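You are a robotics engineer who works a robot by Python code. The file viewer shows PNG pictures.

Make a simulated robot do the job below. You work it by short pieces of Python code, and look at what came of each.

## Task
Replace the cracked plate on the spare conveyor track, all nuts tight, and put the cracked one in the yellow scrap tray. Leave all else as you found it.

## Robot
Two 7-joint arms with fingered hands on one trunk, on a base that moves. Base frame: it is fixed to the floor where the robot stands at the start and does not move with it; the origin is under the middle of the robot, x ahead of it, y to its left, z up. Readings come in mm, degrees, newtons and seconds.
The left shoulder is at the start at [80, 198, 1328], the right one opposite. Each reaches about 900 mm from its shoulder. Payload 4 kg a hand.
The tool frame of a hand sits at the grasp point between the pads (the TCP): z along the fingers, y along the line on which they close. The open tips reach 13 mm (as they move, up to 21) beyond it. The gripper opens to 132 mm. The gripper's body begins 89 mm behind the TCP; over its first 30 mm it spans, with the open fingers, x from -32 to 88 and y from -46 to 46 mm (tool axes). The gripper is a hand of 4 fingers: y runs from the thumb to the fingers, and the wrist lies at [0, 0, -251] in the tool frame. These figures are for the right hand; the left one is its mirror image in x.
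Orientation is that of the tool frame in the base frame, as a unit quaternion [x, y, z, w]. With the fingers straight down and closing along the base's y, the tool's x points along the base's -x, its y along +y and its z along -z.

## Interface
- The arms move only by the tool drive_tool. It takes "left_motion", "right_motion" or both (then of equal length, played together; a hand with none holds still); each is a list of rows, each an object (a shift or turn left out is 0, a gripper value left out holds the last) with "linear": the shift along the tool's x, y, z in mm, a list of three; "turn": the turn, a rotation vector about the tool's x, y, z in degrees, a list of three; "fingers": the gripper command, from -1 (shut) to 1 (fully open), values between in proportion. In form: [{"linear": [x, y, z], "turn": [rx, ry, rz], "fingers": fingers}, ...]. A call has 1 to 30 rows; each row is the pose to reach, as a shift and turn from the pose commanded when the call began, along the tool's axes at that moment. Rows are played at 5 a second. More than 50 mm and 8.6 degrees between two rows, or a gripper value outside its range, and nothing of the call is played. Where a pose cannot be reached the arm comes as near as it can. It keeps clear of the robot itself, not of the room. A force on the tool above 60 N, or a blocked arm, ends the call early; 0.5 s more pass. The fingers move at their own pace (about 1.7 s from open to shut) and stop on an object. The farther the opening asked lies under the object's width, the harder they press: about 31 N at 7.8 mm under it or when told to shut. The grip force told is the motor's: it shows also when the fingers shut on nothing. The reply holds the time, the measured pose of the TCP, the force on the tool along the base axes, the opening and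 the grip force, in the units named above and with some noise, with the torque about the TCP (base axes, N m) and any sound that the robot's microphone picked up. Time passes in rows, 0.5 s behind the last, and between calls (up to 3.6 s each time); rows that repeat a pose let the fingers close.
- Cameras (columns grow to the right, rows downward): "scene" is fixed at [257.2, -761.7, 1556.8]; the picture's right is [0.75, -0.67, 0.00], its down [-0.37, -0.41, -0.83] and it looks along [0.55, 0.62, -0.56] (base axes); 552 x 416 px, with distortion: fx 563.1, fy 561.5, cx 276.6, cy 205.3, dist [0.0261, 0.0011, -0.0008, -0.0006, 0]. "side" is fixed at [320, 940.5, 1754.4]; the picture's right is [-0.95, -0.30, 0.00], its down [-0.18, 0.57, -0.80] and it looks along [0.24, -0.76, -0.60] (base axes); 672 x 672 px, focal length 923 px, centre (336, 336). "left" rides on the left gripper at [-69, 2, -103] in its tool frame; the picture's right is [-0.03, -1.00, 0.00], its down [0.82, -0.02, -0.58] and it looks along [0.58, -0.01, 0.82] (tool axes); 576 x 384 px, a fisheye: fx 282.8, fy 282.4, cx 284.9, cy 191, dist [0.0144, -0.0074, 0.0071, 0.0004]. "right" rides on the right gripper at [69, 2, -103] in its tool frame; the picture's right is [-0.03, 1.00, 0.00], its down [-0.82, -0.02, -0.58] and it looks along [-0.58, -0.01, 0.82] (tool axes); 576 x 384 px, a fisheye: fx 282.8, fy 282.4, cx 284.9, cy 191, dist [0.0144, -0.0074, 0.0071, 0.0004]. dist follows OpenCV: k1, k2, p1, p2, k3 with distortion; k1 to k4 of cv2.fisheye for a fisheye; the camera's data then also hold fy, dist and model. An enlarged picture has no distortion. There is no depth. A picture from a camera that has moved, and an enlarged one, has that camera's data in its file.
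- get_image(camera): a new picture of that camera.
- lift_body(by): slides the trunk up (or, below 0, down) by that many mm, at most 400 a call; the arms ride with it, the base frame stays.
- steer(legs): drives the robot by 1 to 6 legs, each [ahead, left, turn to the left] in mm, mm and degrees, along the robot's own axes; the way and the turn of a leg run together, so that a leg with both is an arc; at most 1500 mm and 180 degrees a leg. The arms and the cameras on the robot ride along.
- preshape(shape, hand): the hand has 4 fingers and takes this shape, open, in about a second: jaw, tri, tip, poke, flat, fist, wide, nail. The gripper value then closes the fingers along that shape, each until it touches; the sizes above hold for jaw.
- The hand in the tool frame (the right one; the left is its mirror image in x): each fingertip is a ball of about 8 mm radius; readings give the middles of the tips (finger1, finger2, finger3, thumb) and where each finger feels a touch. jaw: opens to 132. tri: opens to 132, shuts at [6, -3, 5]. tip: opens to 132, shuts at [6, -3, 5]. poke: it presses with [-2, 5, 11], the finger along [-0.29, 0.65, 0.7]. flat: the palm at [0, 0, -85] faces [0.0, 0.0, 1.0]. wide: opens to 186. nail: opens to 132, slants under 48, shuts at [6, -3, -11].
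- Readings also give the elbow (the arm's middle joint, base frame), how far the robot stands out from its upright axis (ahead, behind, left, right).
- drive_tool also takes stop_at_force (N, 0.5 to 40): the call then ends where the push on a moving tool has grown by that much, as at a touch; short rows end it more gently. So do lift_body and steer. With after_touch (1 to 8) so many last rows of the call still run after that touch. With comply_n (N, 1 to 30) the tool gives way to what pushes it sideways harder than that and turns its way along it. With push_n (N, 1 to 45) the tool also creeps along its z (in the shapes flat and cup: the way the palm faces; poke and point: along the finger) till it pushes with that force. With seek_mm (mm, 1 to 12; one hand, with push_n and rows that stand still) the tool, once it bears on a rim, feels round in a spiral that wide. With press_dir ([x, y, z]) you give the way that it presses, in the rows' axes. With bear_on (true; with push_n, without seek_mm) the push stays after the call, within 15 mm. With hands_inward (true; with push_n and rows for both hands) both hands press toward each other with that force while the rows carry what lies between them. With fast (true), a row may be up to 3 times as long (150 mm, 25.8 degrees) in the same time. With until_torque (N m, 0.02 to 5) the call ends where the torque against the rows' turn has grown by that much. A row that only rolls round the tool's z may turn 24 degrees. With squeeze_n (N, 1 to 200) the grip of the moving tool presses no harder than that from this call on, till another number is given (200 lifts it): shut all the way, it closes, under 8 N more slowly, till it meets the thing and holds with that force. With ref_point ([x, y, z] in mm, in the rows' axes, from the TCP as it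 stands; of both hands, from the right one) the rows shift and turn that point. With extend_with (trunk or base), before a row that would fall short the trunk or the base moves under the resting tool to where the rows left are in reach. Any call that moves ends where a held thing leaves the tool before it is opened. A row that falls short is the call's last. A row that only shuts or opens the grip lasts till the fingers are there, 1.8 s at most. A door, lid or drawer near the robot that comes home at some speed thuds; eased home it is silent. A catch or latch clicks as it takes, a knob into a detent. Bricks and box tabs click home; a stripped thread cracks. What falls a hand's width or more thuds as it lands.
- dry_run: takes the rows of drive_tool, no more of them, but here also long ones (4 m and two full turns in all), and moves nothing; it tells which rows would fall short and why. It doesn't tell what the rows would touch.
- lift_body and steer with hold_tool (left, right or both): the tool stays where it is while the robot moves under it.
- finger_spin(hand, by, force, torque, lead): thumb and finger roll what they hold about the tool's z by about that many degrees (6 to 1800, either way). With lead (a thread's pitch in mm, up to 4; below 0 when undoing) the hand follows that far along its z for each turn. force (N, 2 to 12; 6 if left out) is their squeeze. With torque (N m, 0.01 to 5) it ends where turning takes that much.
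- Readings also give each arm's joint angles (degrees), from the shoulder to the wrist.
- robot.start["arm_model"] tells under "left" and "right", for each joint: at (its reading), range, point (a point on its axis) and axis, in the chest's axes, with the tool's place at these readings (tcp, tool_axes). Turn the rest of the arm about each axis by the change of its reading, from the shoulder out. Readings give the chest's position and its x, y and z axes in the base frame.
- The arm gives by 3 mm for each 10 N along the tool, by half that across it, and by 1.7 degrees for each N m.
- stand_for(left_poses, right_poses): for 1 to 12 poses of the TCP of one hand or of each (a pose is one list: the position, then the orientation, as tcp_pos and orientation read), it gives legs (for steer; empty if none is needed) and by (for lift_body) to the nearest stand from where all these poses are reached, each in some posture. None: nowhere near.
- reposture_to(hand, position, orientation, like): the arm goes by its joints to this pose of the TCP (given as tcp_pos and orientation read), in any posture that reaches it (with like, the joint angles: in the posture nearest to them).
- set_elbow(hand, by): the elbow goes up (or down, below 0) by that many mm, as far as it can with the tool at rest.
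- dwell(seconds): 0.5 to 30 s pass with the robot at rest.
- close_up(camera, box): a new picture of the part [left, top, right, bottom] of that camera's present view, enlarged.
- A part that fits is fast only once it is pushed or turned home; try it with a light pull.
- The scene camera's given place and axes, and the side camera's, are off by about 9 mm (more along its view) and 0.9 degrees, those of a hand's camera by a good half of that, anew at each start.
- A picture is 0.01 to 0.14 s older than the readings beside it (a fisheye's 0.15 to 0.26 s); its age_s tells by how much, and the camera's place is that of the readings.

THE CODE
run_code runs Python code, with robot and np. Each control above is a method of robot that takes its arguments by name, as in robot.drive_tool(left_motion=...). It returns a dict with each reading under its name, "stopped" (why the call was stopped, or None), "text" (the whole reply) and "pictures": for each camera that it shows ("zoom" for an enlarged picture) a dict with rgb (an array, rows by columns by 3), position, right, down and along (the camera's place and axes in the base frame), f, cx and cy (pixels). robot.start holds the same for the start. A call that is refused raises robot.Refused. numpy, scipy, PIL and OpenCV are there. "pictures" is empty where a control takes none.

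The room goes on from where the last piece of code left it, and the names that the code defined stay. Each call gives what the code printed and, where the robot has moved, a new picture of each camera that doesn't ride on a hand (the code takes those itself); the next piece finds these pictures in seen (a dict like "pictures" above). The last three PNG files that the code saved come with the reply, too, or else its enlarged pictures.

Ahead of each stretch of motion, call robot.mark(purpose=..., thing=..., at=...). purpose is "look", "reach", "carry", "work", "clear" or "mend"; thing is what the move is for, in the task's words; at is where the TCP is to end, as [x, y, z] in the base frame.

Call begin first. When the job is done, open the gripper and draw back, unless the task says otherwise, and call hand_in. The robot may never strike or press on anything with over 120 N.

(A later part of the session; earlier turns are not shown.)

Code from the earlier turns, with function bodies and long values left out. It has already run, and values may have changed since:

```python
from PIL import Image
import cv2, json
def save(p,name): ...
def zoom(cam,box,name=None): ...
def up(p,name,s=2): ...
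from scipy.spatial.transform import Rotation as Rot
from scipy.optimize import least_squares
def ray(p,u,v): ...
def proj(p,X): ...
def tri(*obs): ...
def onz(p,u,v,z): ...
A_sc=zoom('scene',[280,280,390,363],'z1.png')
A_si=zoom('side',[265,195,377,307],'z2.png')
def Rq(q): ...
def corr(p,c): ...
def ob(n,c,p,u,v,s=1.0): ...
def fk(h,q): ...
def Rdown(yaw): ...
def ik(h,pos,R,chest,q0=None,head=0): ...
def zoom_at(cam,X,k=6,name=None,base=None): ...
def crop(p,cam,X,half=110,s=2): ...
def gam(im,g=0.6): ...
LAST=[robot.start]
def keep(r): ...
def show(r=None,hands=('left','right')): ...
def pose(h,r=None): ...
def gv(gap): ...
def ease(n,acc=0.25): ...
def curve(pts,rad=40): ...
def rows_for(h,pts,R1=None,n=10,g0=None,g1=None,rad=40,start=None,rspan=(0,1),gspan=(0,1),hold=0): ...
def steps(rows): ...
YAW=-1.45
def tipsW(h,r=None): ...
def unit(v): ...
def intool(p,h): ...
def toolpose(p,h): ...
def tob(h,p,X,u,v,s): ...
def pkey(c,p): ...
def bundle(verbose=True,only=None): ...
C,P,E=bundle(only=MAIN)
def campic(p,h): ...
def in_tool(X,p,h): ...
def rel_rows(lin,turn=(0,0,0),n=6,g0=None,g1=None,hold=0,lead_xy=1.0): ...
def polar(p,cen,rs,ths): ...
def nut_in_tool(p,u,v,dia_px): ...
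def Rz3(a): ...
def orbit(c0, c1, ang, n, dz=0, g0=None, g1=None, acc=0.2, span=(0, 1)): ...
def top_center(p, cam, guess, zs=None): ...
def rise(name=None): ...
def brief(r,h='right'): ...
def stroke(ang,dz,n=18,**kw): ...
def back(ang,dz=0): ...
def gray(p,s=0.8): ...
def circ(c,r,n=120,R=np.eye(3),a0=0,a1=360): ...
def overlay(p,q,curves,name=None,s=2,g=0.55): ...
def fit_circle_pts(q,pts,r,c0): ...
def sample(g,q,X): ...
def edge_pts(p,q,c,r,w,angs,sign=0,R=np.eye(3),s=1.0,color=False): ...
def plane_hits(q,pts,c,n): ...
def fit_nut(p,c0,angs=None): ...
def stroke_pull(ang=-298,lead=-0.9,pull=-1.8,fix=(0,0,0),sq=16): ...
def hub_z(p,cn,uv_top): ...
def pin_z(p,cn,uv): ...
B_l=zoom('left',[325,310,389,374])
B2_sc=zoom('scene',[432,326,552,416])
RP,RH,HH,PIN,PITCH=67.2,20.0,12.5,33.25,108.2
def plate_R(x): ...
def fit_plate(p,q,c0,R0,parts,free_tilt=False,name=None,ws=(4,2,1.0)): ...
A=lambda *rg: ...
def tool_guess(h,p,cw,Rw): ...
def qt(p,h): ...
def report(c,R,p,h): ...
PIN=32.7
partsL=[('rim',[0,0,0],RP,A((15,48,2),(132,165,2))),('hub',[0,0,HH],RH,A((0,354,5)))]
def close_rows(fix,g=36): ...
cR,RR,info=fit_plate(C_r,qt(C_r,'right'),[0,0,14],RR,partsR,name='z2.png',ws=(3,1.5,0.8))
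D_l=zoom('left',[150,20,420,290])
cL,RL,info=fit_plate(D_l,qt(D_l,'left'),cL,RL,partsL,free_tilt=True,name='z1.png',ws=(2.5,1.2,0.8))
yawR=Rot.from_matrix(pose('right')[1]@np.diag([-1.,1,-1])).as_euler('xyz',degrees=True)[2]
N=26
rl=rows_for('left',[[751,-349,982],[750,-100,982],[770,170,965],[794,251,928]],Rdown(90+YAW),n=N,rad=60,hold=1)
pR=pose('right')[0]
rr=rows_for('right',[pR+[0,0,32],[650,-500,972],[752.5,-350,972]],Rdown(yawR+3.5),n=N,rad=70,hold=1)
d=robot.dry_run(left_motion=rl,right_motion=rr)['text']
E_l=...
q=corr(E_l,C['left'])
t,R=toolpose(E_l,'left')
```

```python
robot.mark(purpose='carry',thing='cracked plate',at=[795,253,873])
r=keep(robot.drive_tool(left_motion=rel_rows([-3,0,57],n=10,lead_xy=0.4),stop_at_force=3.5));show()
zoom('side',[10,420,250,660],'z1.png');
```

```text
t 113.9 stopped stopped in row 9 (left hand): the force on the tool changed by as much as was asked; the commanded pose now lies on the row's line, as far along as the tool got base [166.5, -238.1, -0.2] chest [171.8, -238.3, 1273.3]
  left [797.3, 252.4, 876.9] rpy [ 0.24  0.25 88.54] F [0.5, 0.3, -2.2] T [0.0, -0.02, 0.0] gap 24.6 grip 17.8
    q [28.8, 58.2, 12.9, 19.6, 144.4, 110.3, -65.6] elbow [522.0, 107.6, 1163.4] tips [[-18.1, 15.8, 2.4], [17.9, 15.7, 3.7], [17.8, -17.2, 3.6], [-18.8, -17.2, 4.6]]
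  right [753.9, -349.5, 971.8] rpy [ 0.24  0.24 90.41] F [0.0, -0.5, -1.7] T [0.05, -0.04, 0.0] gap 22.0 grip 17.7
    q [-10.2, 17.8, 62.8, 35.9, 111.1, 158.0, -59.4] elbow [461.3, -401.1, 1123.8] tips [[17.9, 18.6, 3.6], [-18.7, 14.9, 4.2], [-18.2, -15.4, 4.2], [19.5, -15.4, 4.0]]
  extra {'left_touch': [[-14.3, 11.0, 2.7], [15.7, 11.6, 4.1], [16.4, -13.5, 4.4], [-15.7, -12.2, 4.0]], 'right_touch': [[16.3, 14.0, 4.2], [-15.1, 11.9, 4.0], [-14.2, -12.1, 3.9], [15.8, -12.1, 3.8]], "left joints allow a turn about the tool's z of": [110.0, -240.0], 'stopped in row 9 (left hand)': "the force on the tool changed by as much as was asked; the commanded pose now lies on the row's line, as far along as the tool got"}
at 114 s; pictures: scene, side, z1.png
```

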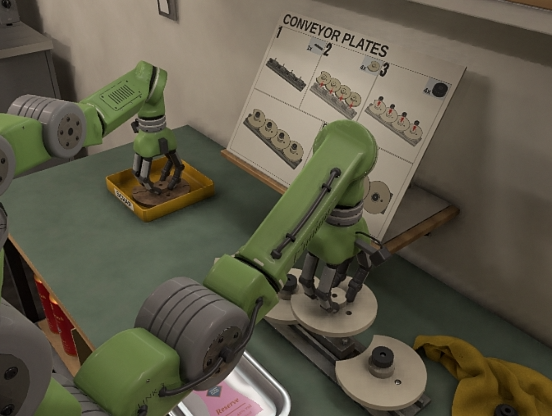

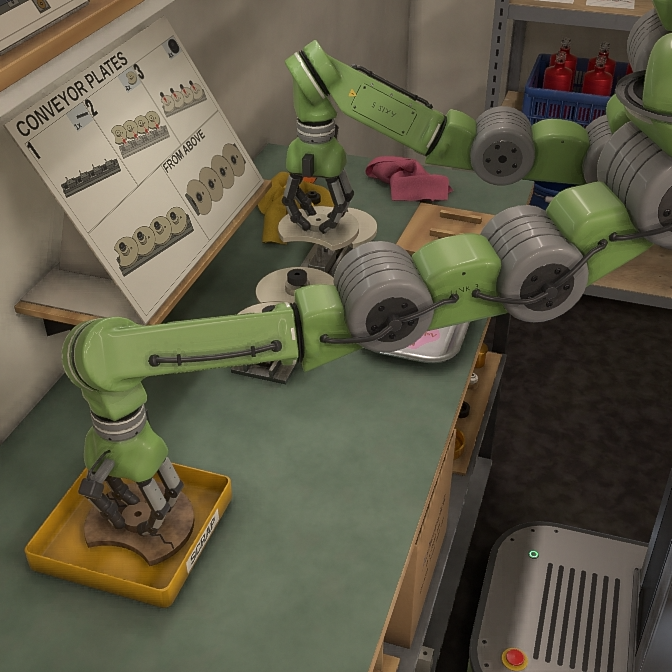

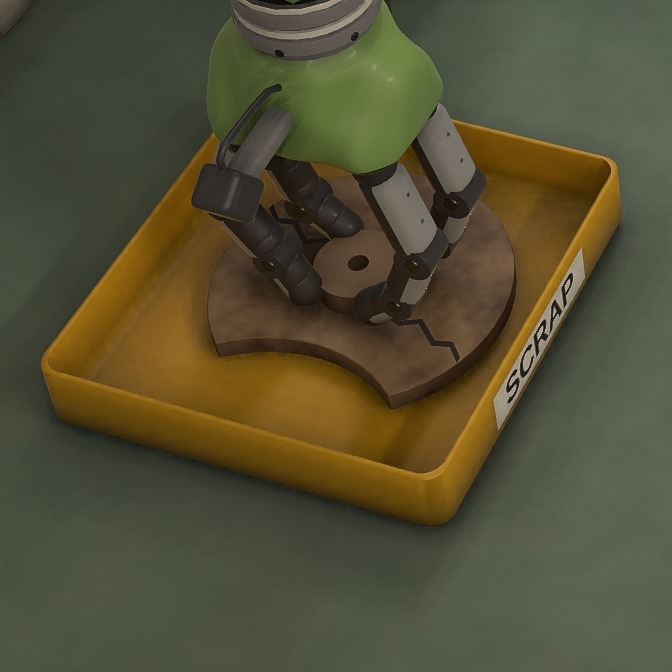

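```python
def Rzx(z,x):
    z=unit(z);x=unit(np.array(x,float)-z*(z@np.array(x,float)));return np.stack([x,np.cross(z,x),z],1)
def ik_path(h,p0,R0,q0,p1,R1,chest,n=8):
    q=np.array(q0,float);rv=Rot.from_matrix(R0.T@R1).as_rotvec();worst=0
    for s in np.linspace(0,1,n+1)[1:]:
        q,e,el,reach=ik(h,p0+(np.array(p1)-p0)*s,R0@Rot.from_rotvec(rv*s).as_matrix(),chest,q);worst=max(worst,e)
    return q,worst,el,reach,round(float(np.degrees(np.linalg.norm(rv))))
ch=np.array([169,-240,1274.])
qL=LAST[0]['left_joint angles'];qR=LAST[0]['right_joint angles']
pL,RLh=pose('left');pR,RRh=pose('right')
for H in ([620,-240,1020],[620,-240,1100]):
  for nm,x in (('x up',[0,0,1]),('x fwd',[1,0,0]),('x down',[0,0,-1]),('x back',[-1,0,0])):
    print(H,nm,'L',*ik_path('left',pL+[0,0,60],RLh,qL,H,Rzx([0,-1,0],x),ch))
    print(H,nm,'R',*ik_path('right',pR,RRh,qR,H,Rzx([0,1,0],x),ch))
```

```text
[620, -240, 1020] x up L [ 11.87  -7.27  95.     2.   164.   164.   -85.65] 198.0 [ 391.9   -10.86 1136.99] 485 90
[620, -240, 1020] x up R [ -11.58   22.9    -7.44  147.    164.    157.05 -172.  ] 236.7 [ 389.31 -407.43  967.72] 273 180
[620, -240, 1020] x fwd L [ 11.4   81.38 -26.     2.   164.   164.   -25.8 ] 202.8 [ 565.29   22.92 1183.61] 631 121
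[620, -240, 1020] x fwd R [  -3.38   25.28  -12.1   132.11  164.    164.   -115.8 ] 215.4 [ 392.24 -427.97  967.54] 357 120
[620, -240, 1020] x down L [ -11.82   23.01   -7.67  147.    164.    156.81 -172.  ] 235.9 [389.11 -71.13 967.38] 273 179
[620, -240, 1020] x down R [ 12.13  -7.43  95.     2.   164.   164.   -85.88] 197.6 [ 391.44 -467.39 1137.11] 485 90
[620, -240, 1020] x back L [  10.97   -5.83   95.      2.    164.    164.   -172.  ] 198.5 [ 395.7   -12.48 1140.75] 485 119
[620, -240, 1020] x back R [ 12.13  -7.42  95.     2.   164.   164.     4.12] 197.6 [ 391.46 -467.37 1137.13] 485 120
[620, -240, 1100] x up L [  6.31   5.18  95.     2.   164.   164.   -72.12] 212.9 [ 420.09  -22.13 1172.18] 485 90
[620, -240, 1100] x up R [  -9.68   30.79   -5.93  147.    164.    164.   -172.  ] 211.5 [ 433.96 -404.64  993.26] 269 180
[620, -240, 1100] x fwd L [  7.96  92.   -26.     2.   164.   164.   -15.44] 227.8 [ 579.56    5.32 1245.05] 631 121
[620, -240, 1100] x fwd R [ -7.99  32.43 -12.12 144.18 164.   164.   -95.22] 207.0 [ 427.78 -411.18  988.02] 298 120
[620, -240, 1100] x down L [  -9.84   31.01   -6.19  147.    164.    164.   -172.  ] 210.5 [434.23 -73.87 993.2 ] 269 179
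[620, -240, 1100] x down R [  6.58   5.01  95.     2.   164.   164.   -72.38] 212.8 [ 419.73 -456.25 1172.19] 485 90
[620, -240, 1100] x back L [   6.32    5.17   95.      2.    164.    164.   -162.14] 212.8 [ 420.06  -22.09 1172.14] 485 119
[620, -240, 1100] x back R [  6.58   5.02  95.     2.   164.   164.    17.63] 212.9 [ 419.75 -456.23 1172.22] 485 120
at 114 s; pictures: none, as the robot has not moved
```

```python
def fixed_fit(p,cam,c0,yaw,parts,name=None,ws=(3,1.5,0.8),free_tilt=False):
    c,R,info=fit_plate(p,corr(p,C[cam]),c0,Rz3(yaw),parts,name=name,ws=ws,free_tilt=free_tilt);return c,R,info
E_r=zoom('right',[135,0,435,340])
partsR=[('rim',[0,0,0],RP,A((196,344,3))),('hub',[0,0,HH],RH,A((70,110,5),(250,290,5),(-12,12,6),(168,192,6))),('bore',[0,0,HH],4.55,A((0,345,15))),('pin',[0,-PIN,0],4.65,A((0,345,15)))]
cR,RR,info=fit_plate(E_r,qt(E_r,'right'),cR,RR,partsR,name='z1.png',ws=(2,1.2,0.8),free_tilt=True);print(info);report(cR,RR,E_r,'right')
F_si=zoom('side',[265,180,377,292],'z2.png');F_sc=zoom('scene',[270,265,400,363],'z3.png')
print(toolpose(E_r,'right')[0])
```

```text
{'rim': (0.03, 0.09), 'hub': (-0.03, 0.12), 'bore': (-0.01, 0.05), 'pin': (0.08, 0.04)}
 in tool [ 0.65  0.39 13.39]  world [ 753.31 -349.86  957.36] rpy [-0.8   0.39 -2.58]
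[ 753.73 -349.15  970.76]
at 114 s; pictures: z1.png, z2.png, z3.png
```

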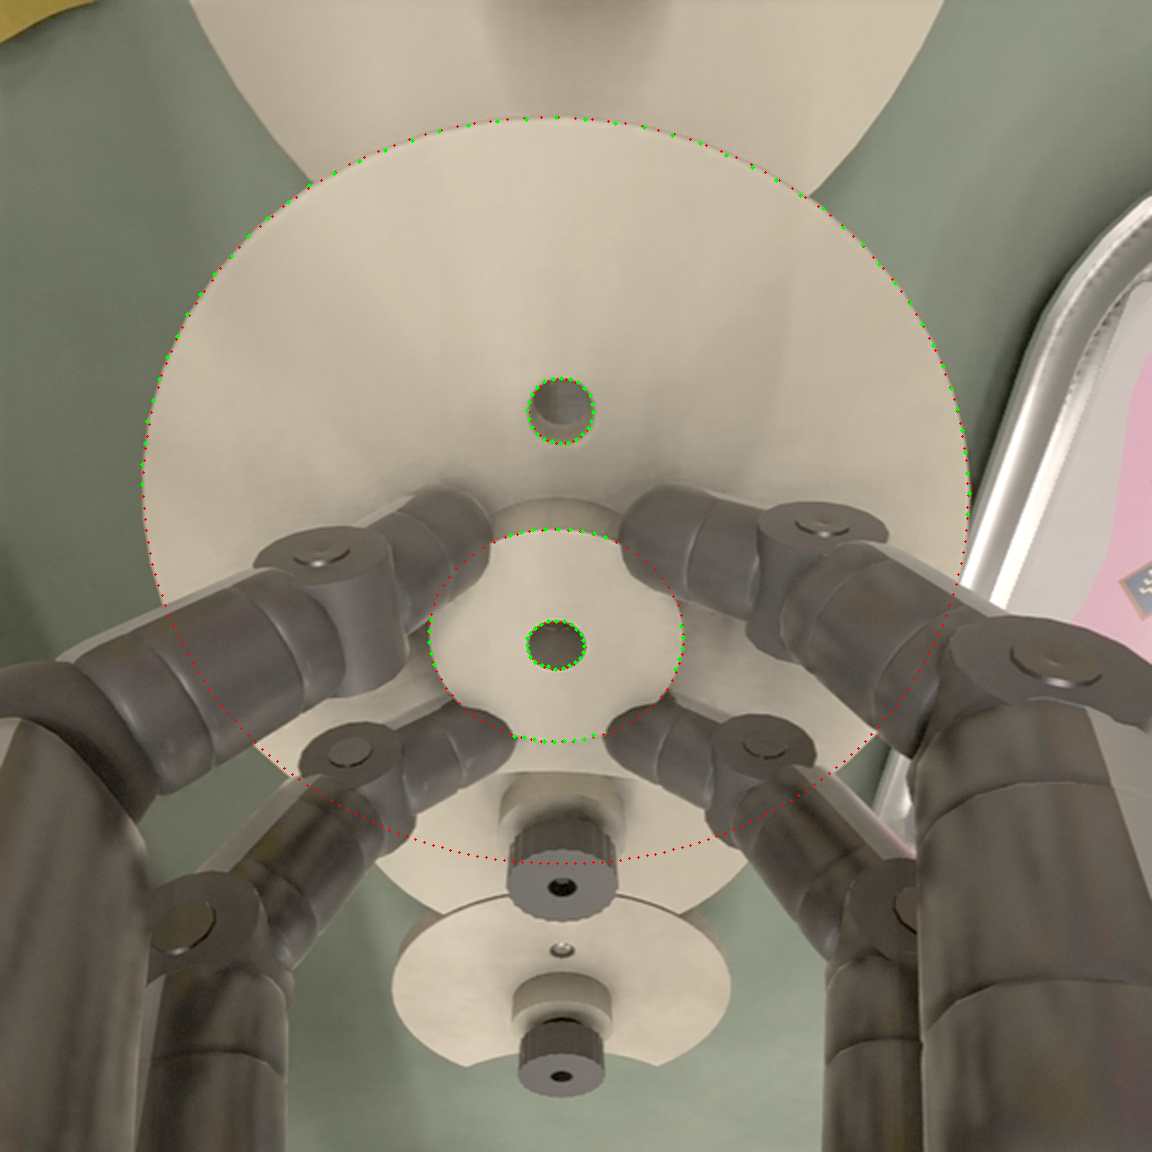

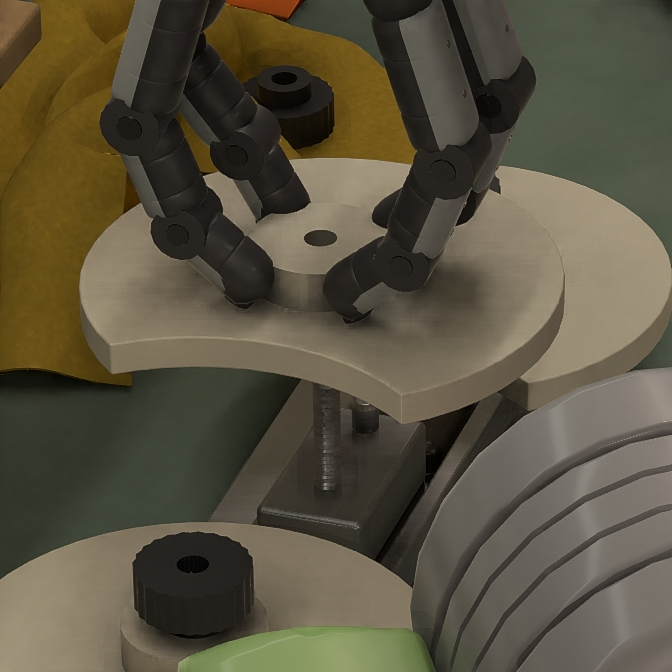

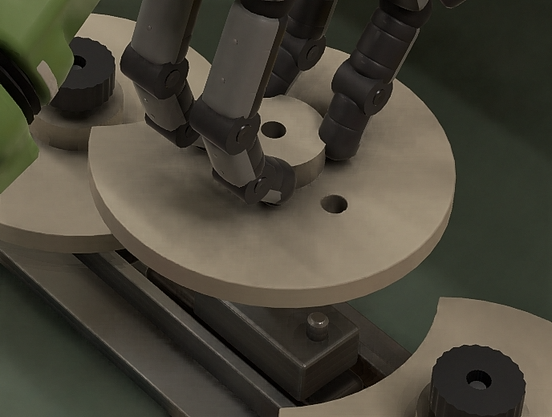

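```python
def dark_center(p,uv,rad=22):
    g=gray(p,0.6);u,v=int(uv[0]),int(uv[1]);s=g[v-rad:v+rad+1,u-rad:u+rad+1]
    bg=np.median(np.r_[s[0],s[-1],s[:,0],s[:,-1]]);thr=bg*0.78
    m=(s<thr).astype(np.uint8);n,lab=cv2.connectedComponents(m);m=(lab==lab[rad,rad]).astype(np.uint8)
    cnt=max(cv2.findContours(m,cv2.RETR_EXTERNAL,cv2.CHAIN_APPROX_NONE)[0],key=len);e=cv2.fitEllipse(cv2.convexHull(cnt))
    return e[0][0]+u-rad,e[0][1]+v-rad
def cs(p,cam): return corr(p,C[cam])
a=dark_center(F_si,(320,238));b=dark_center(F_sc,(273,129),18);print(a,b)
X,e=tri((cs(F_si,'side'),*a),(cs(F_sc,'scene'),*b));print('bore',X,e)
X0,e=tri((cs(A_si,'side'),325.5,274.5),(cs(A_sc,'scene'),259,171));print('nut3 before',X0,e)
zp=X[2]-HH
ph=onz(cs(F_sc,'scene'),*dark_center(F_sc,(334,204),18),zp);print('pin hole',ph,np.degrees(np.arctan2(ph[0]-X[0],X[1]-ph[1])))
ph0=onz(cs(A_sc,'scene'),326,297,X0[2]-30.4);print('pin before',ph0,np.degrees(np.arctan2(ph0[0]-X0[0],X0[1]-ph0[1])))
ha=onz(cs(F_si,'side'),112,345,zp);hb=onz(cs(F_si,'side'),402,396,zp);print(ha,hb,np.degrees(np.arctan2(ha[1]-hb[1],ha[0]-hb[0])))
ha=onz(cs(A_si,'side'),254,246,898.4);hb=onz(cs(A_si,'side'),529,294,898.4);print('plate4',np.degrees(np.arctan2(ha[1]-hb[1],ha[0]-hb[0])))
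print('track',np.degrees(np.arctan2(P['N4'][0]-P['N1'][0],P['N1'][1]-P['N4'][1])))
q=corr(E_r,C['right'])
print('right cam N2,N1',onz(q,281,443.5,928.8),onz(q,280.7,538,928.8))
print('pin top',onz(cs(F_sc,'scene'),317.5,318,897.5))
```

```text
(320.2653751373291, 237.7363739013672) (272.91589164733887, 129.39850997924805)
bore [ 754.59 -351.03  969.11] [0.0, 0.0]
nut3 before [ 753.31 -350.06  928.74] [0.1, 0.1]
pin hole [ 753.28 -383.96  956.61] -2.2752561447482806
pin before [ 752.61 -383.22  898.34] -1.2179950884417827
[ 798.33 -299.37  956.61] [ 714.06 -296.91  956.61] -1.6774951835660035
plate4 -1.7127932338349419
track -1.4860433363731511
right cam N2,N1 [ 755.45 -239.87  928.8 ] [ 758.43 -132.46  928.8 ]
pin top [ 752.1  -383.41  897.5 ]
at 114 s; pictures: none, as the robot has not moved
```

```python
def wrel(h,dw,yaw=0,n=6,lead_xy=1.0,**k):
    R=pose(h)[1];return rel_rows(list(R.T@np.array(dw,float)),turn=(0,0,-yaw),n=n,lead_xy=lead_xy,**k)
pL=pose('left')[0]
rl0=[{'linear':[0,0,1.5],'fingers':-1},{'linear':[0,0,1.5],'fingers':gv(48)},{'linear':[0,0,1.5],'fingers':gv(48)},{'linear':[0,0,1.0],'fingers':gv(48)}]
rl=rl0+rows_for('left',[pL+[-3,0,75],[760,100,1030],[745,-30,1060]],Rdown(90+YAW),n=18,rad=70,g0=gv(48),g1=gv(40))
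rr=[{'linear':[0,0,0],'turn':[0,0,0]}]*(len(rl)-10)+wrel('right',[-1.3,1.0,-18],yaw=0.7,n=8,hold=2)
d=robot.dry_run(left_motion=rl,right_motion=rr)['text'];print(d)
if 'short' not in d:
    robot.mark(purpose='clear',thing='cracked plate',at=[745,-30,1060])
    r=keep(robot.drive_tool(left_motion=rl,right_motion=rr));show()
    G_si=zoom('side',[265,180,377,292],'z2.png');G2_sc=zoom('scene',[270,265,400,363],'z3.png');zoom('side',[10,420,250,660],'z1.png')
```

```text
every row is in reach
left fingertips at the last pose, as now bent (base frame): [[727.0, -10.0, 1058.0], [725.0, -46.0, 1057.0], [758.0, -47.0, 1057.0], [759.0, -10.0, 1057.0]]
right fingertips at the last pose, as now bent (base frame): [[735.0, -367.0, 950.0], [737.0, -331.0, 950.0], [767.0, -330.0, 950.0], [769.0, -367.0, 950.0]]
t 120.5 stopped None base [166.5, -238.1, -0.2] chest [171.0, -239.8, 1276.6]
  left [742.0, -28.1, 1061.5] rpy [-0.08 -0.08 88.54] F [0.2, 0.3, -0.2] T [-0.02, 0.01, 0.0] gap 39.9 grip 0.1
    q [2.0, 19.0, 89.1, 9.8, 108.0, 161.6, -75.1] elbow [450.1, -37.2, 1202.8] tips [[-18.1, 27.0, 5.8], [17.3, 28.5, 4.7], [18.0, -27.5, 5.6], [-18.0, -29.2, 6.3]]
  right [753.3, -350.2, 954.5] rpy [ 0.16  0.16 90.81] F [-0.4, 0.1, -1.3] T [0.0, 0.0, -0.01] gap 22.2 grip 18.1
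    q [-10.3, 16.9, 59.4, 38.7, 114.7, 153.9, -56.3] elbow [462.1, -401.2, 1114.6] tips [[17.5, 18.1, 3.3], [-18.7, 14.9, 4.2], [-18.2, -15.4, 4.2], [19.5, -15.4, 4.0]]
  extra {'right_touch': [[16.2, 13.9, 2.9], [-15.4, 11.2, 3.3], [-14.4, -11.8, 4.3], [16.2, -12.2, 4.2]], "left joints allow a turn about the tool's z of": [100.0, -250.0], "right joints allow a turn about the tool's z of": [230.0, -130.0]}
at 121 s; pictures: scene, side, z2.png, z3.png, z1.png
```

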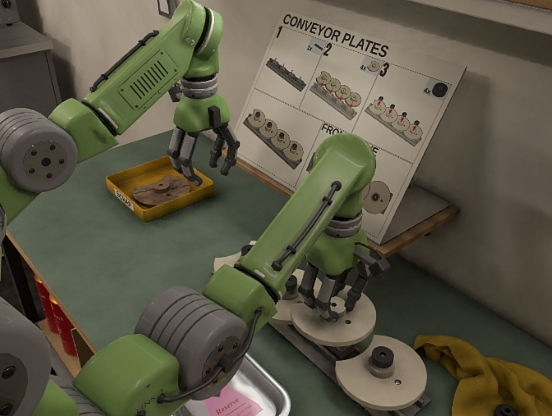

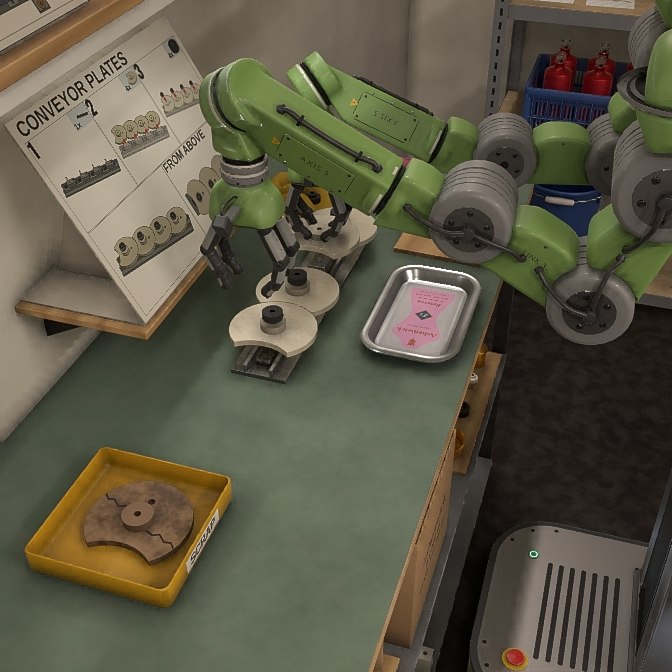

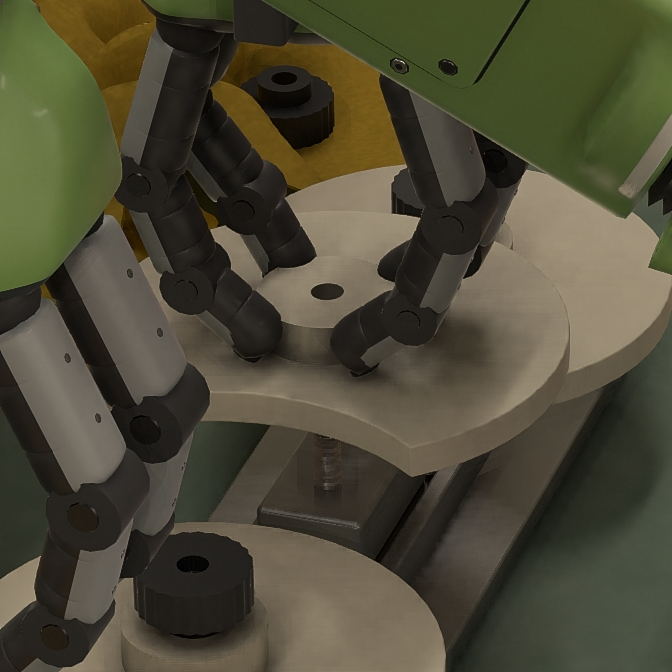

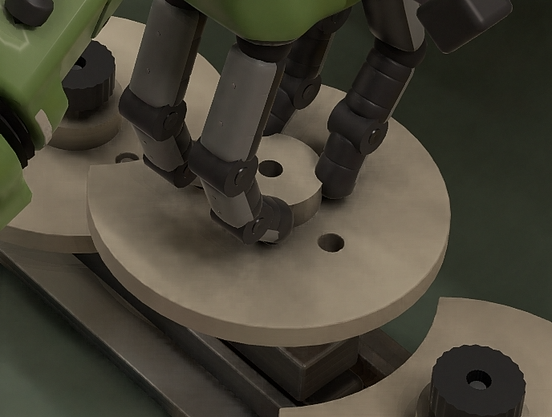

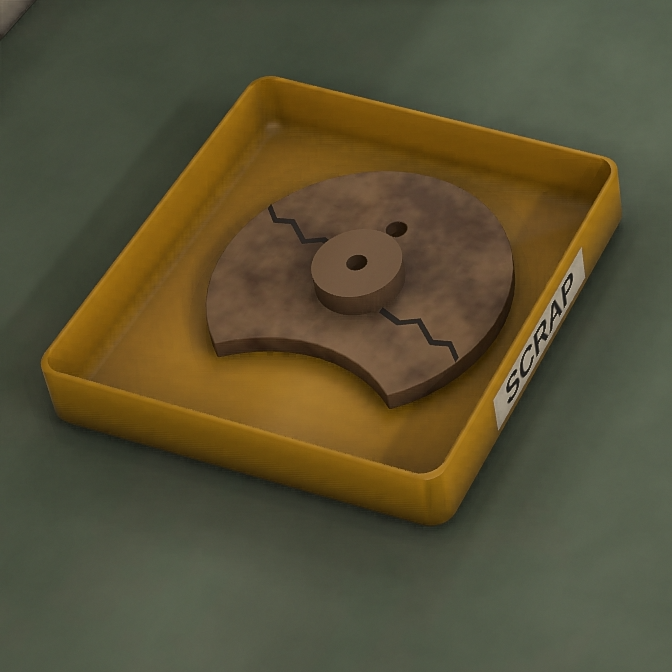

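```python
a=dark_center(G_si,(327,291));b=dark_center(G2_sc,(270,168),18)
X,e=tri((cs(G_si,'side'),*a),(cs(G2_sc,'scene'),*b));print('bore',X,e,'off',X-X0)
ph=onz(cs(G2_sc,'scene'),*dark_center(G2_sc,(331,243),18),X[2]-HH);yw=np.degrees(np.arctan2(ph[0]-X[0],X[1]-ph[1]));print('yaw',yw)
off=(X0-X)[:2]
if np.linalg.norm(off)<1.0 and abs(yw+1.4)<0.8:
    robot.mark(purpose='carry',thing='spare plate',at=[753.3,-350,911.5])
    r=keep(robot.drive_tool(right_motion=wrel('right',[off[0]*0.7,off[1]*0.7,-(X[2]-910.9)-2.5],n=12,lead_xy=0.15),stop_at_force=7));show(hands=['right'])
    H2_si=zoom('side',[265,180,377,292],'z2.png');H2_sc=zoom('scene',[270,265,400,363],'z3.png');H2_r=zoom('right',[135,0,435,340],'z1.png')
```

```text
bore [ 749.97 -347.79  952.66] [2.4, 2.4] off [-3.35  2.27 23.91]
yaw 1.7314041593881917
at 121 s; pictures: none, as the robot has not moved
```

```python
print(a,b)
a=dark_center(G_si,(327,291),19);b=dark_center(G2_sc,(270,168),14);print(a,b)
for aa,bb in ((a,b),((327,291),(270,168))):
    X,e=tri((cs(G_si,'side'),*aa),(cs(G2_sc,'scene'),*bb));print('bore',X,e,'off',X-X0)
    ph=onz(cs(G2_sc,'scene'),*dark_center(G2_sc,(331,243),18),X[2]-HH);yw=np.degrees(np.arctan2(ph[0]-X[0],X[1]-ph[1]));print('yaw',yw)
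Image.fromarray(cv2.resize(gam(G2_sc['rgb'][130:210,230:330]),None,fx=8,fy=8,interpolation=cv2.INTER_CUBIC)).save('z1.png')
```

```text
(326.88713455200195, 291.2892532348633) (250.7905502319336, 167.92213439941406)
(326.88713455200195, 291.2892532348633) (265.61737155914307, 166.39703941345215)
bore [ 752.65 -351.02  951.99] [0.4, 0.4] off [-0.67 -0.95 23.25]
yaw -1.631636689603692
bore [ 753.31 -352.4   951.44] [0.0, 0.0] off [ 0.   -2.33 22.69]
yaw -2.112802013315155
at 121 s; pictures: z1.png
```

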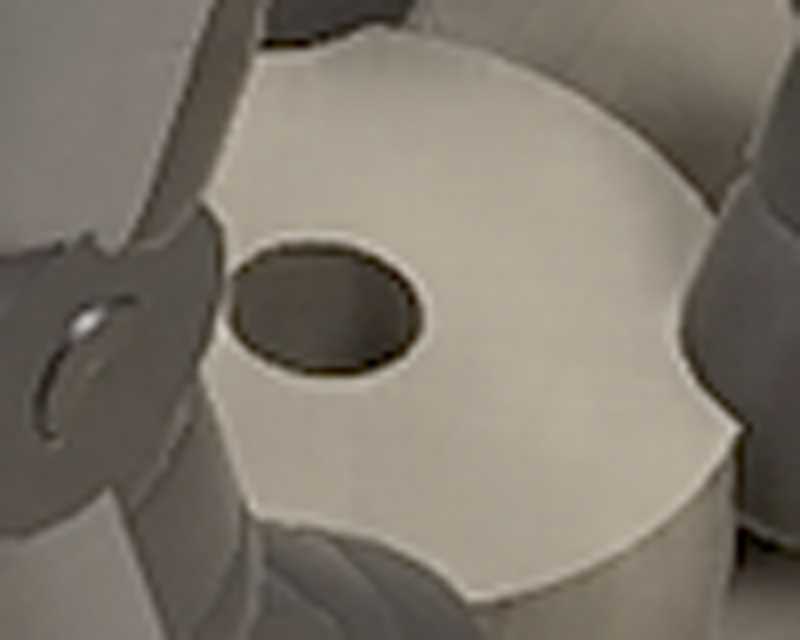

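```python
def bore_pose(name=None):
    si=zoom('side',[265,180,377,292],'z2.png');sc=zoom('scene',[270,265,400,363],'z3.png')
    global XB
    def refine(p,cam,c,r):
        q=cs(p,cam)
        for w in (3,1.5):
            pts,stg=edge_pts(p,q,c,r,w,np.arange(0,360,10),sign=1,s=0.7)
            H=plane_hits(q,pts,c,np.array([0,0,1.]))
            s=least_squares(lambda x:np.hypot(*(H[:,:2]-x[:2]).T)-x[2],[c[0],c[1],r],loss='cauchy',f_scale=0.25)
            c=np.array([s.x[0],s.x[1],c[2]])
        return proj(q,c)[0],c
    a,_=refine(si,'side',XB,4.55);b,_=refine(sc,'scene',XB,4.55)
    X,e=tri((cs(si,'side'),*a),(cs(sc,'scene'),*b))
    _,ph=refine(sc,'scene',X+[-1,-32.9,-HH],4.65)
    yw=np.degrees(np.arctan2(ph[0]-X[0],X[1]-ph[1]));XB=X
    print('bore',X,e,'off',X-X0,'yaw',round(yw,2),a,b);return X,yw
XB=np.array([753.3,-352.3,951.4]);bore_pose()
robot.mark(purpose='carry',thing='spare plate',at=[753.3,-350,911.5])
r=keep(robot.drive_tool(right_motion=wrel('right',[0,2.1,-3.5],yaw=0.6,n=3,hold=1)));show(hands=['right'])
XB=XB+[0,2.1,-3.5];X,yw=bore_pose()
```

```text
bore [ 753.33 -352.42  951.35] [0.1, 0.1] off [ 0.02 -2.35 22.6 ] yaw -2.03 [326.9  291.18] [270.02 168.23]
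t 121.8 stopped None base [166.5, -238.1, -0.2] chest [171.0, -239.9, 1276.6]
  right [751.7, -348.4, 950.0] rpy [ 0.25  0.24 91.46] F [0.0, -0.1, -1.5] T [0.01, -0.02, 0.01] gap 22.2 grip 17.7
    q [-10.6, 16.9, 58.8, 39.1, 115.1, 153.5, -56.1] elbow [460.3, -399.0, 1109.9] tips [[17.5, 18.1, 3.3], [-18.7, 14.9, 4.2], [-18.2, -15.4, 4.2], [19.5, -15.4, 4.0]]
  extra {'right_touch': [[15.9, 14.9, 2.0], [-14.6, 10.4, 3.8], [-13.8, -12.2, 4.2], [15.9, -11.8, 3.8]], "right joints allow a turn about the tool's z of": [230.0, -130.0]}
bore [ 752.84 -349.81  948.45] [0.1, 0.1] off [-0.47  0.26 19.7 ] yaw -1.46 [325.87 304.95] [263.55 170.81]
at 122 s; pictures: scene, side, z2.png, z3.png
```

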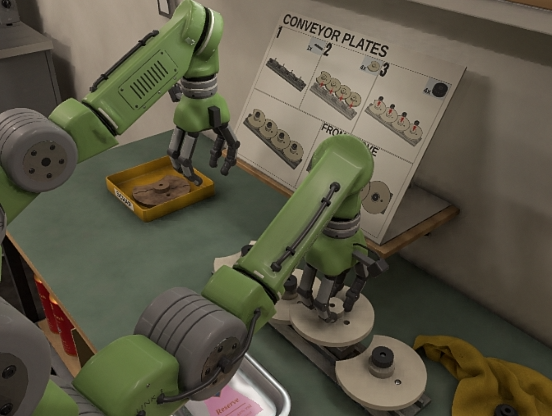

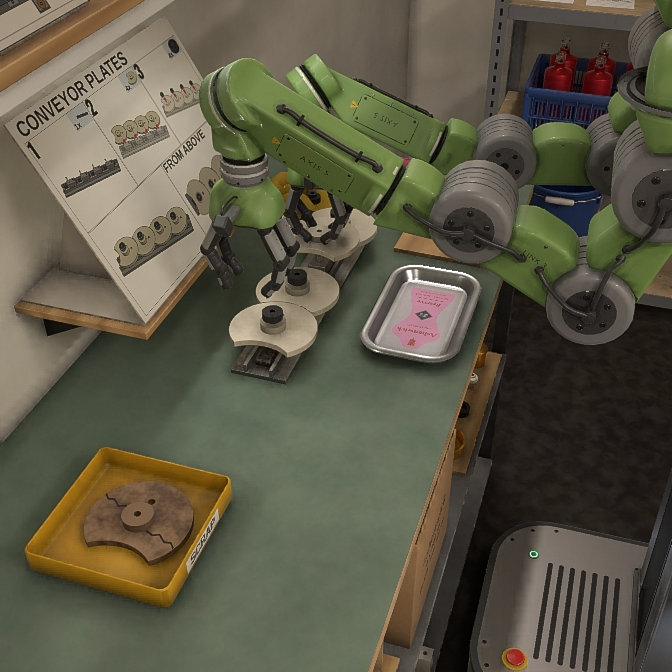

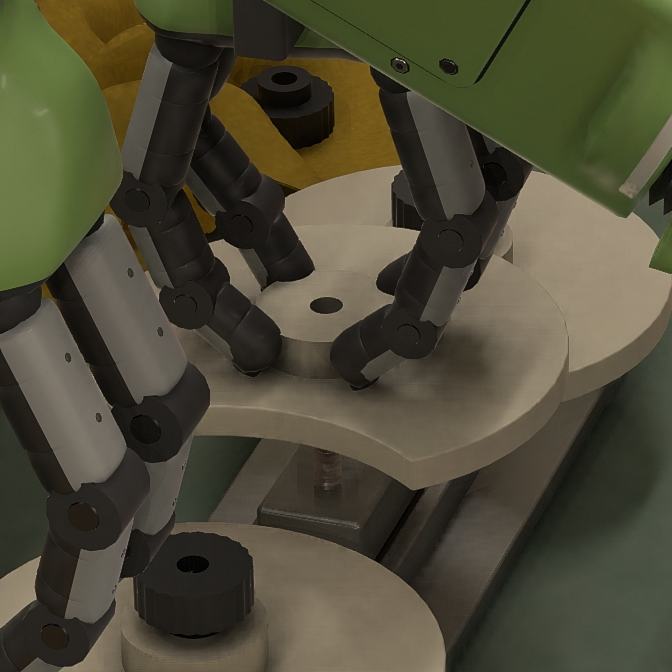

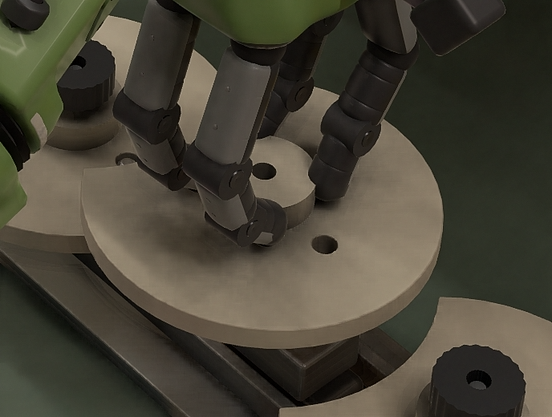

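```python
robot.mark(purpose='carry',thing='spare plate',at=[753.3,-350,911.5])
r=keep(robot.drive_tool(right_motion=wrel('right',[0.3,-0.1,-40.5],n=12,lead_xy=0.1),stop_at_force=7));show(hands=['right'])
H2_si=zoom('side',[265,195,377,307],'z2.png');H2_sc=zoom('scene',[280,280,390,363],'z3.png');H2_r=zoom('right',[135,0,435,340],'z1.png')
```

```text
t 124.7 stopped None base [166.5, -238.1, -0.2] chest [168.7, -239.2, 1277.7]
  right [752.5, -347.0, 914.2] rpy [-0.08  0.24 91.62] F [-0.6, -0.7, 2.9] T [-0.01, -0.04, -0.03] gap 21.8 grip 18.4
    q [-10.6, 16.7, 50.4, 45.2, 120.7, 146.6, -50.5] elbow [459.3, -395.9, 1082.3] tips [[17.5, 18.1, 3.3], [-18.7, 14.9, 4.2], [-17.8, -14.8, 4.8], [19.5, -15.4, 4.0]]
  extra {'right_touch': [[16.3, 14.3, 2.6], [-14.9, 11.2, 3.7], [-14.1, -11.9, 4.8], [15.5, -11.6, 4.3]], "right joints allow a turn about the tool's z of": [230.0, -140.0]}
at 125 s; pictures: scene, side, z2.png, z3.png, z1.png
```

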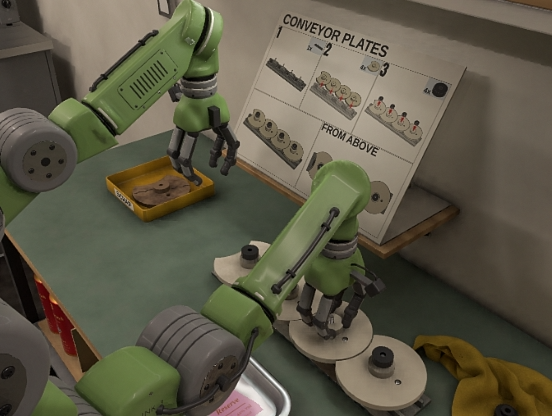

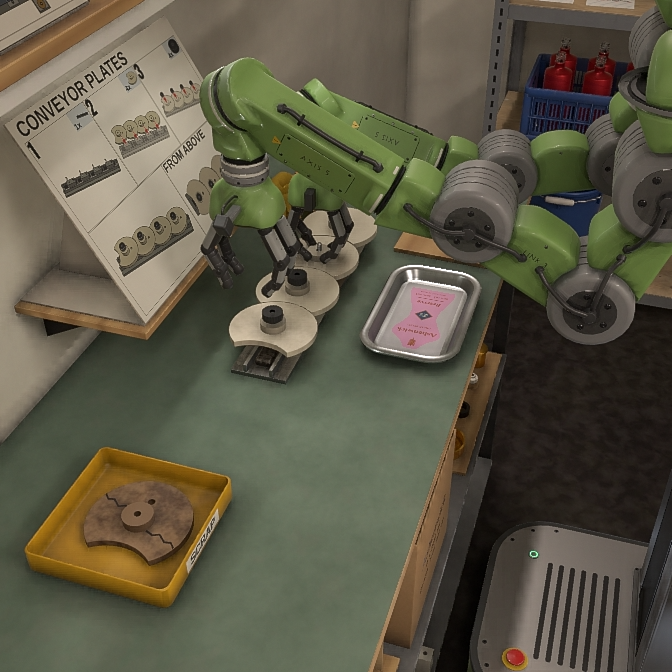

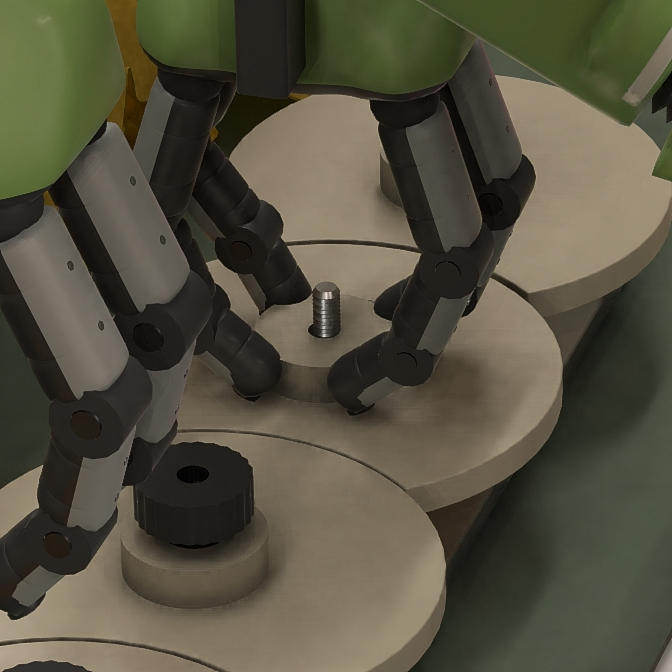

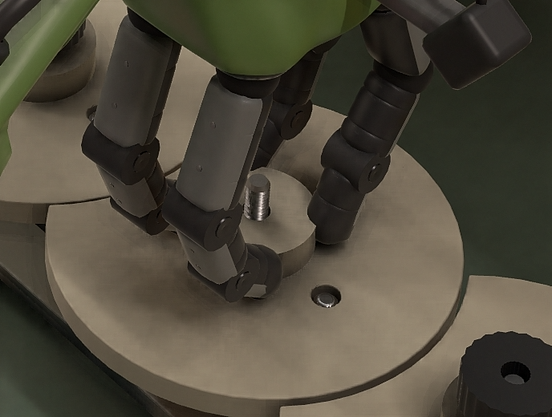

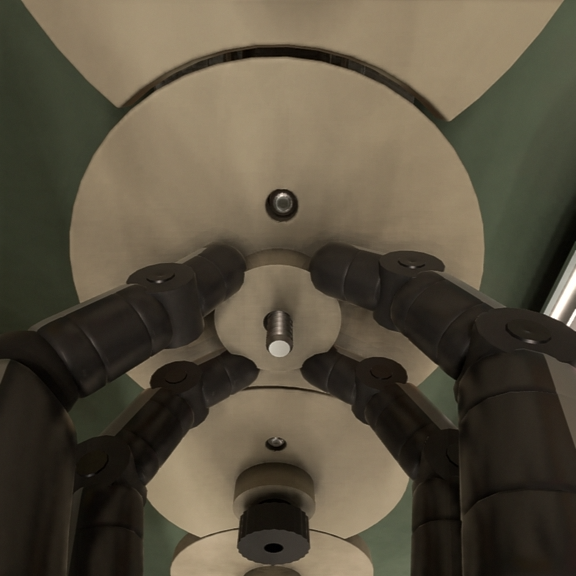

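```python
I2_sc=zoom('scene',[460,347,552,416]);Image.fromarray(cv2.resize(gam(I2_sc['rgb'],0.6),None,fx=2,fy=2,interpolation=cv2.INTER_CUBIC)).save('z1.png')
Image.fromarray(cv2.resize(gam(F_si['rgb'][20:200,200:400],0.6),None,fx=5,fy=5,interpolation=cv2.INTER_CUBIC)).save('z2.png')
print(tri((campic(B_l,'left'),295,279.5),(corr(B2_sc,C['scene']),347,389),(cs(F_si,'side'),284,78)))
print(tri((corr(B2_sc,C['scene']),347,389),(cs(F_si,'side'),284,78)))
qR=LAST[0]['right_joint angles'];qL=LAST[0]['left_joint angles']
for ch in ([169,-240,1275],[169,-410,1275],[175,-400,1275]):
    print(ch,ik('right',[855,-616,862],Rdown(90),np.array(ch,float),qR))
def Rup(yaw): return Rz3(yaw)
for cz in (1340,1380):
  ch=np.array([171,-408,cz],float)
  for H in ([640,-660,1215],[690,-600,1240],[720,-560,1262]):
    print(cz,H)
    print('   L',*ik('left',H,Rdown(90),ch,qL),ik('left',np.array(H)+[0,0,45],Rdown(90),ch,qL)[1])
    print('   R',*ik('right',H,Rup(0),ch,[0,0,20,60,-70,150,0]))
```

```text
(array([ 854.66, -615.88,  866.51]), [0.9, 0.8, 0.5])
(array([ 854.57, -615.94,  867.2 ]), [0.5, 0.5])
[169, -240, 1275] (array([ 16.46,  75.43, -12.04,  18.86, 150.1 ,  98.04, -46.39]), 5.9, array([ 562.41, -529.5 , 1190.85]), 647)
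[169, -410, 1275] (array([  0.91,  52.95,  12.26,  27.01, 143.09, 112.8 , -37.87]), 0.0, array([ 548.72, -611.13, 1137.1 ]), 629)
[175, -400, 1275] (array([  1.87,  49.56,  15.55,  28.61, 141.93, 114.98, -39.98]), 0.0, array([ 548.33, -605.99, 1129.07]), 624)
1340 [640, -660, 1215]
   L [-49.05  68.56  35.33  14.09 105.73 164.   -25.23] 0.0 [ 452.5  -443.87 1354.5 ] 610 0.0
   R [   8.07    0.8    19.37   64.49  -39.24  117.12 -121.21] 0.0 [ 342.55 -617.73 1027.49] 546
1340 [690, -600, 1240]
   L [-41.54  71.15  39.58   7.24 105.71 164.   -32.75] 0.0 [ 475.82 -410.25 1379.5 ] 608 0.0
   R [  -0.59    9.54   18.44   58.35  -37.89  114.64 -128.53] 0.0 [ 387.84 -603.06 1043.68] 564
1340 [720, -560, 1262]
   L [-36.67  75.94  38.26   3.77 105.7  164.   -37.62] 0.0 [ 490.49 -389.11 1401.5 ] 612 1.7
   R [  -5.41   16.07   17.54   53.9   -36.97  112.93 -132.44] 0.0 [ 418.1  -588.51 1059.46] 577
1380 [640, -660, 1215]
   L [-49.05  61.5   34.72  21.75 105.73 164.   -25.23] 0.0 [ 452.51 -443.86 1354.5 ] 603 0.0
   R [   8.07    6.36   11.57   59.44  -46.02  128.54 -127.99] 0.0 [ 352.96 -619.2  1065.06] 574
1380 [690, -600, 1240]
   L [-41.54  62.65  41.52  13.8  105.71 164.   -32.75] 0.0 [ 475.83 -410.25 1379.5 ] 600 0.0
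   R [  -0.6    14.97   10.51   53.42  -44.44  126.06 -135.09] 0.0 [ 397.52 -602.95 1082.35] 590
1380 [720, -560, 1262]
   L [-36.67  66.37  42.41   9.18 105.7  164.   -37.62] 0.0 [ 490.49 -389.11 1401.5 ] 602 0.0
   R [  -5.41   21.41    9.51   49.06  -43.38  124.33 -138.85] 0.0 [ 427.09 -587.64 1098.84] 601
at 125 s; pictures: z1.png, z2.png
```

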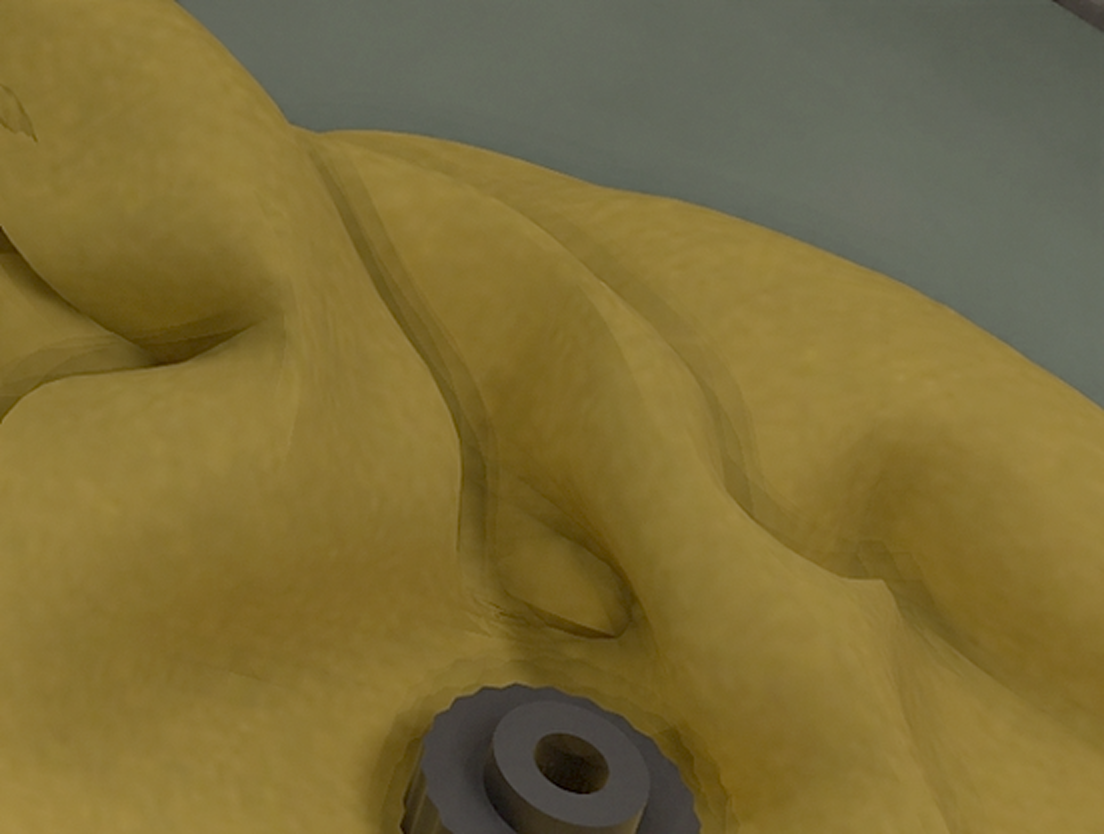

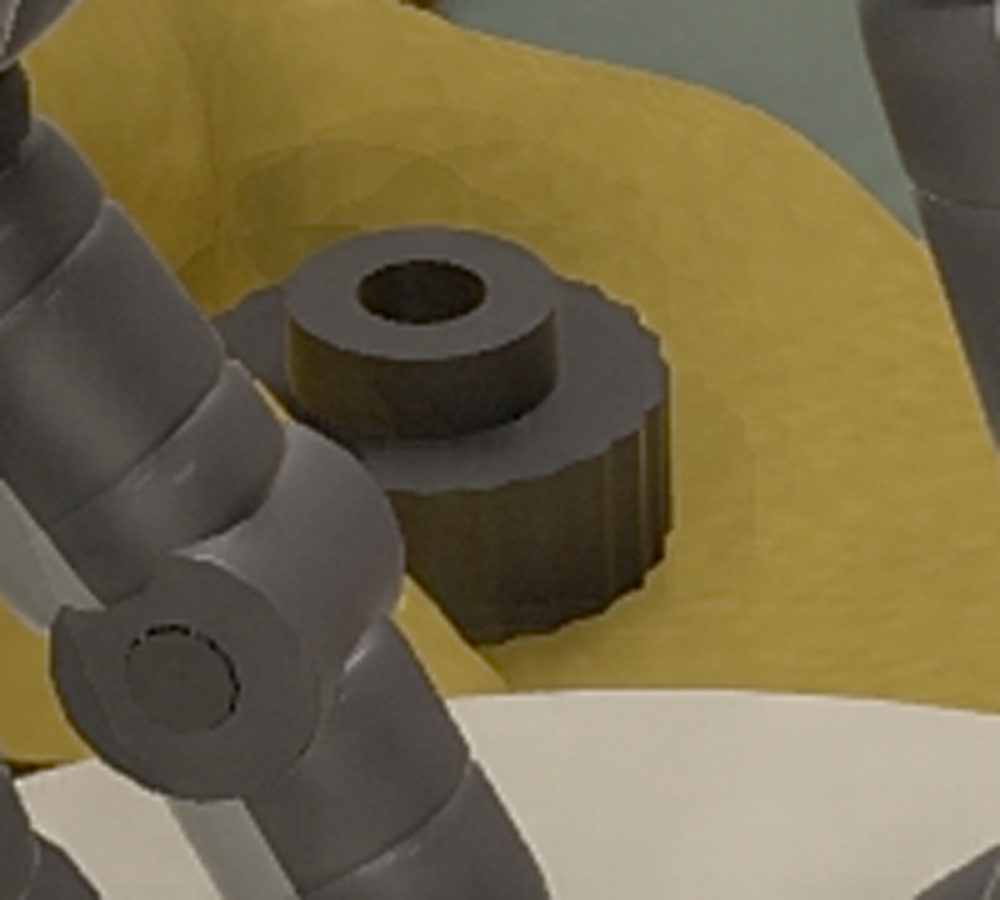

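```python
robot.mark(purpose='clear',thing='spare plate',at=[753,-350,966])
rows=[{'fingers':gv(46)}]+rel_rows([0,0,-54],n=5,g1=gv(46))
r=keep(robot.drive_tool(right_motion=rows));show(hands=['right'])
J2_sc=zoom('scene',[280,280,390,363],'z1.png')
if r['stopped'] is None and r['right_tcp_pos'][2]>958 and r['right_finger_gap']>40:
    robot.mark(purpose='mend',thing='dropped nut',at=[757,-515,966])
    r=keep(robot.steer(legs=[[4,-165,0]]));show()
```

```text
t 128.2 stopped None base [166.5, -238.1, -0.2] chest [169.2, -239.0, 1277.7]
  right [752.4, -346.5, 965.4] rpy [-0.08  0.24 91.62] F [0.3, -1.0, 1.5] T [0.0, -0.01, 0.01] gap 45.5 grip 0.2
    q [-10.7, 17.0, 62.5, 35.7, 114.6, 153.9, -56.6] elbow [463.3, -397.9, 1124.3] tips [[18.2, 30.2, 5.4], [-18.4, 30.7, 5.8], [-18.3, -30.5, 4.7], [17.7, -29.3, 5.4]]
  extra {"right joints allow a turn about the tool's z of": [230.0, -130.0]}
t 130.3 stopped None base [169.8, -408.9, -0.5] chest [174.1, -408.7, 1279.9]
  left [746.5, -198.4, 1061.9] rpy [-0.24 -0.25 88.38] F [0.1, -0.3, 0.0] T [0.02, 0.0, 0.01] gap 39.9 grip 0.0
    q [2.0, 18.4, 88.6, 10.7, 108.3, 161.2, -74.7] elbow [453.7, -208.1, 1206.3] tips [[-18.1, 27.0, 5.8], [17.3, 28.5, 4.7], [18.0, -27.5, 5.6], [-18.0, -29.2, 6.3]]
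  right [756.9, -516.6, 965.6] rpy [ 0.    0.16 91.46] F [-0.7, -0.1, 0.7] T [0.02, 0.02, -0.01] gap 45.5 grip 0.1
    q [-10.7, 16.4, 64.6, 32.9, 117.7, 150.3, -53.4] elbow [462.1, -566.0, 1126.5] tips [[18.2, 30.2, 5.4], [-18.4, 30.7, 5.8], [-18.3, -30.5, 4.7], [17.7, -29.3, 5.4]]
at 130 s; pictures: scene, side, z1.png
```

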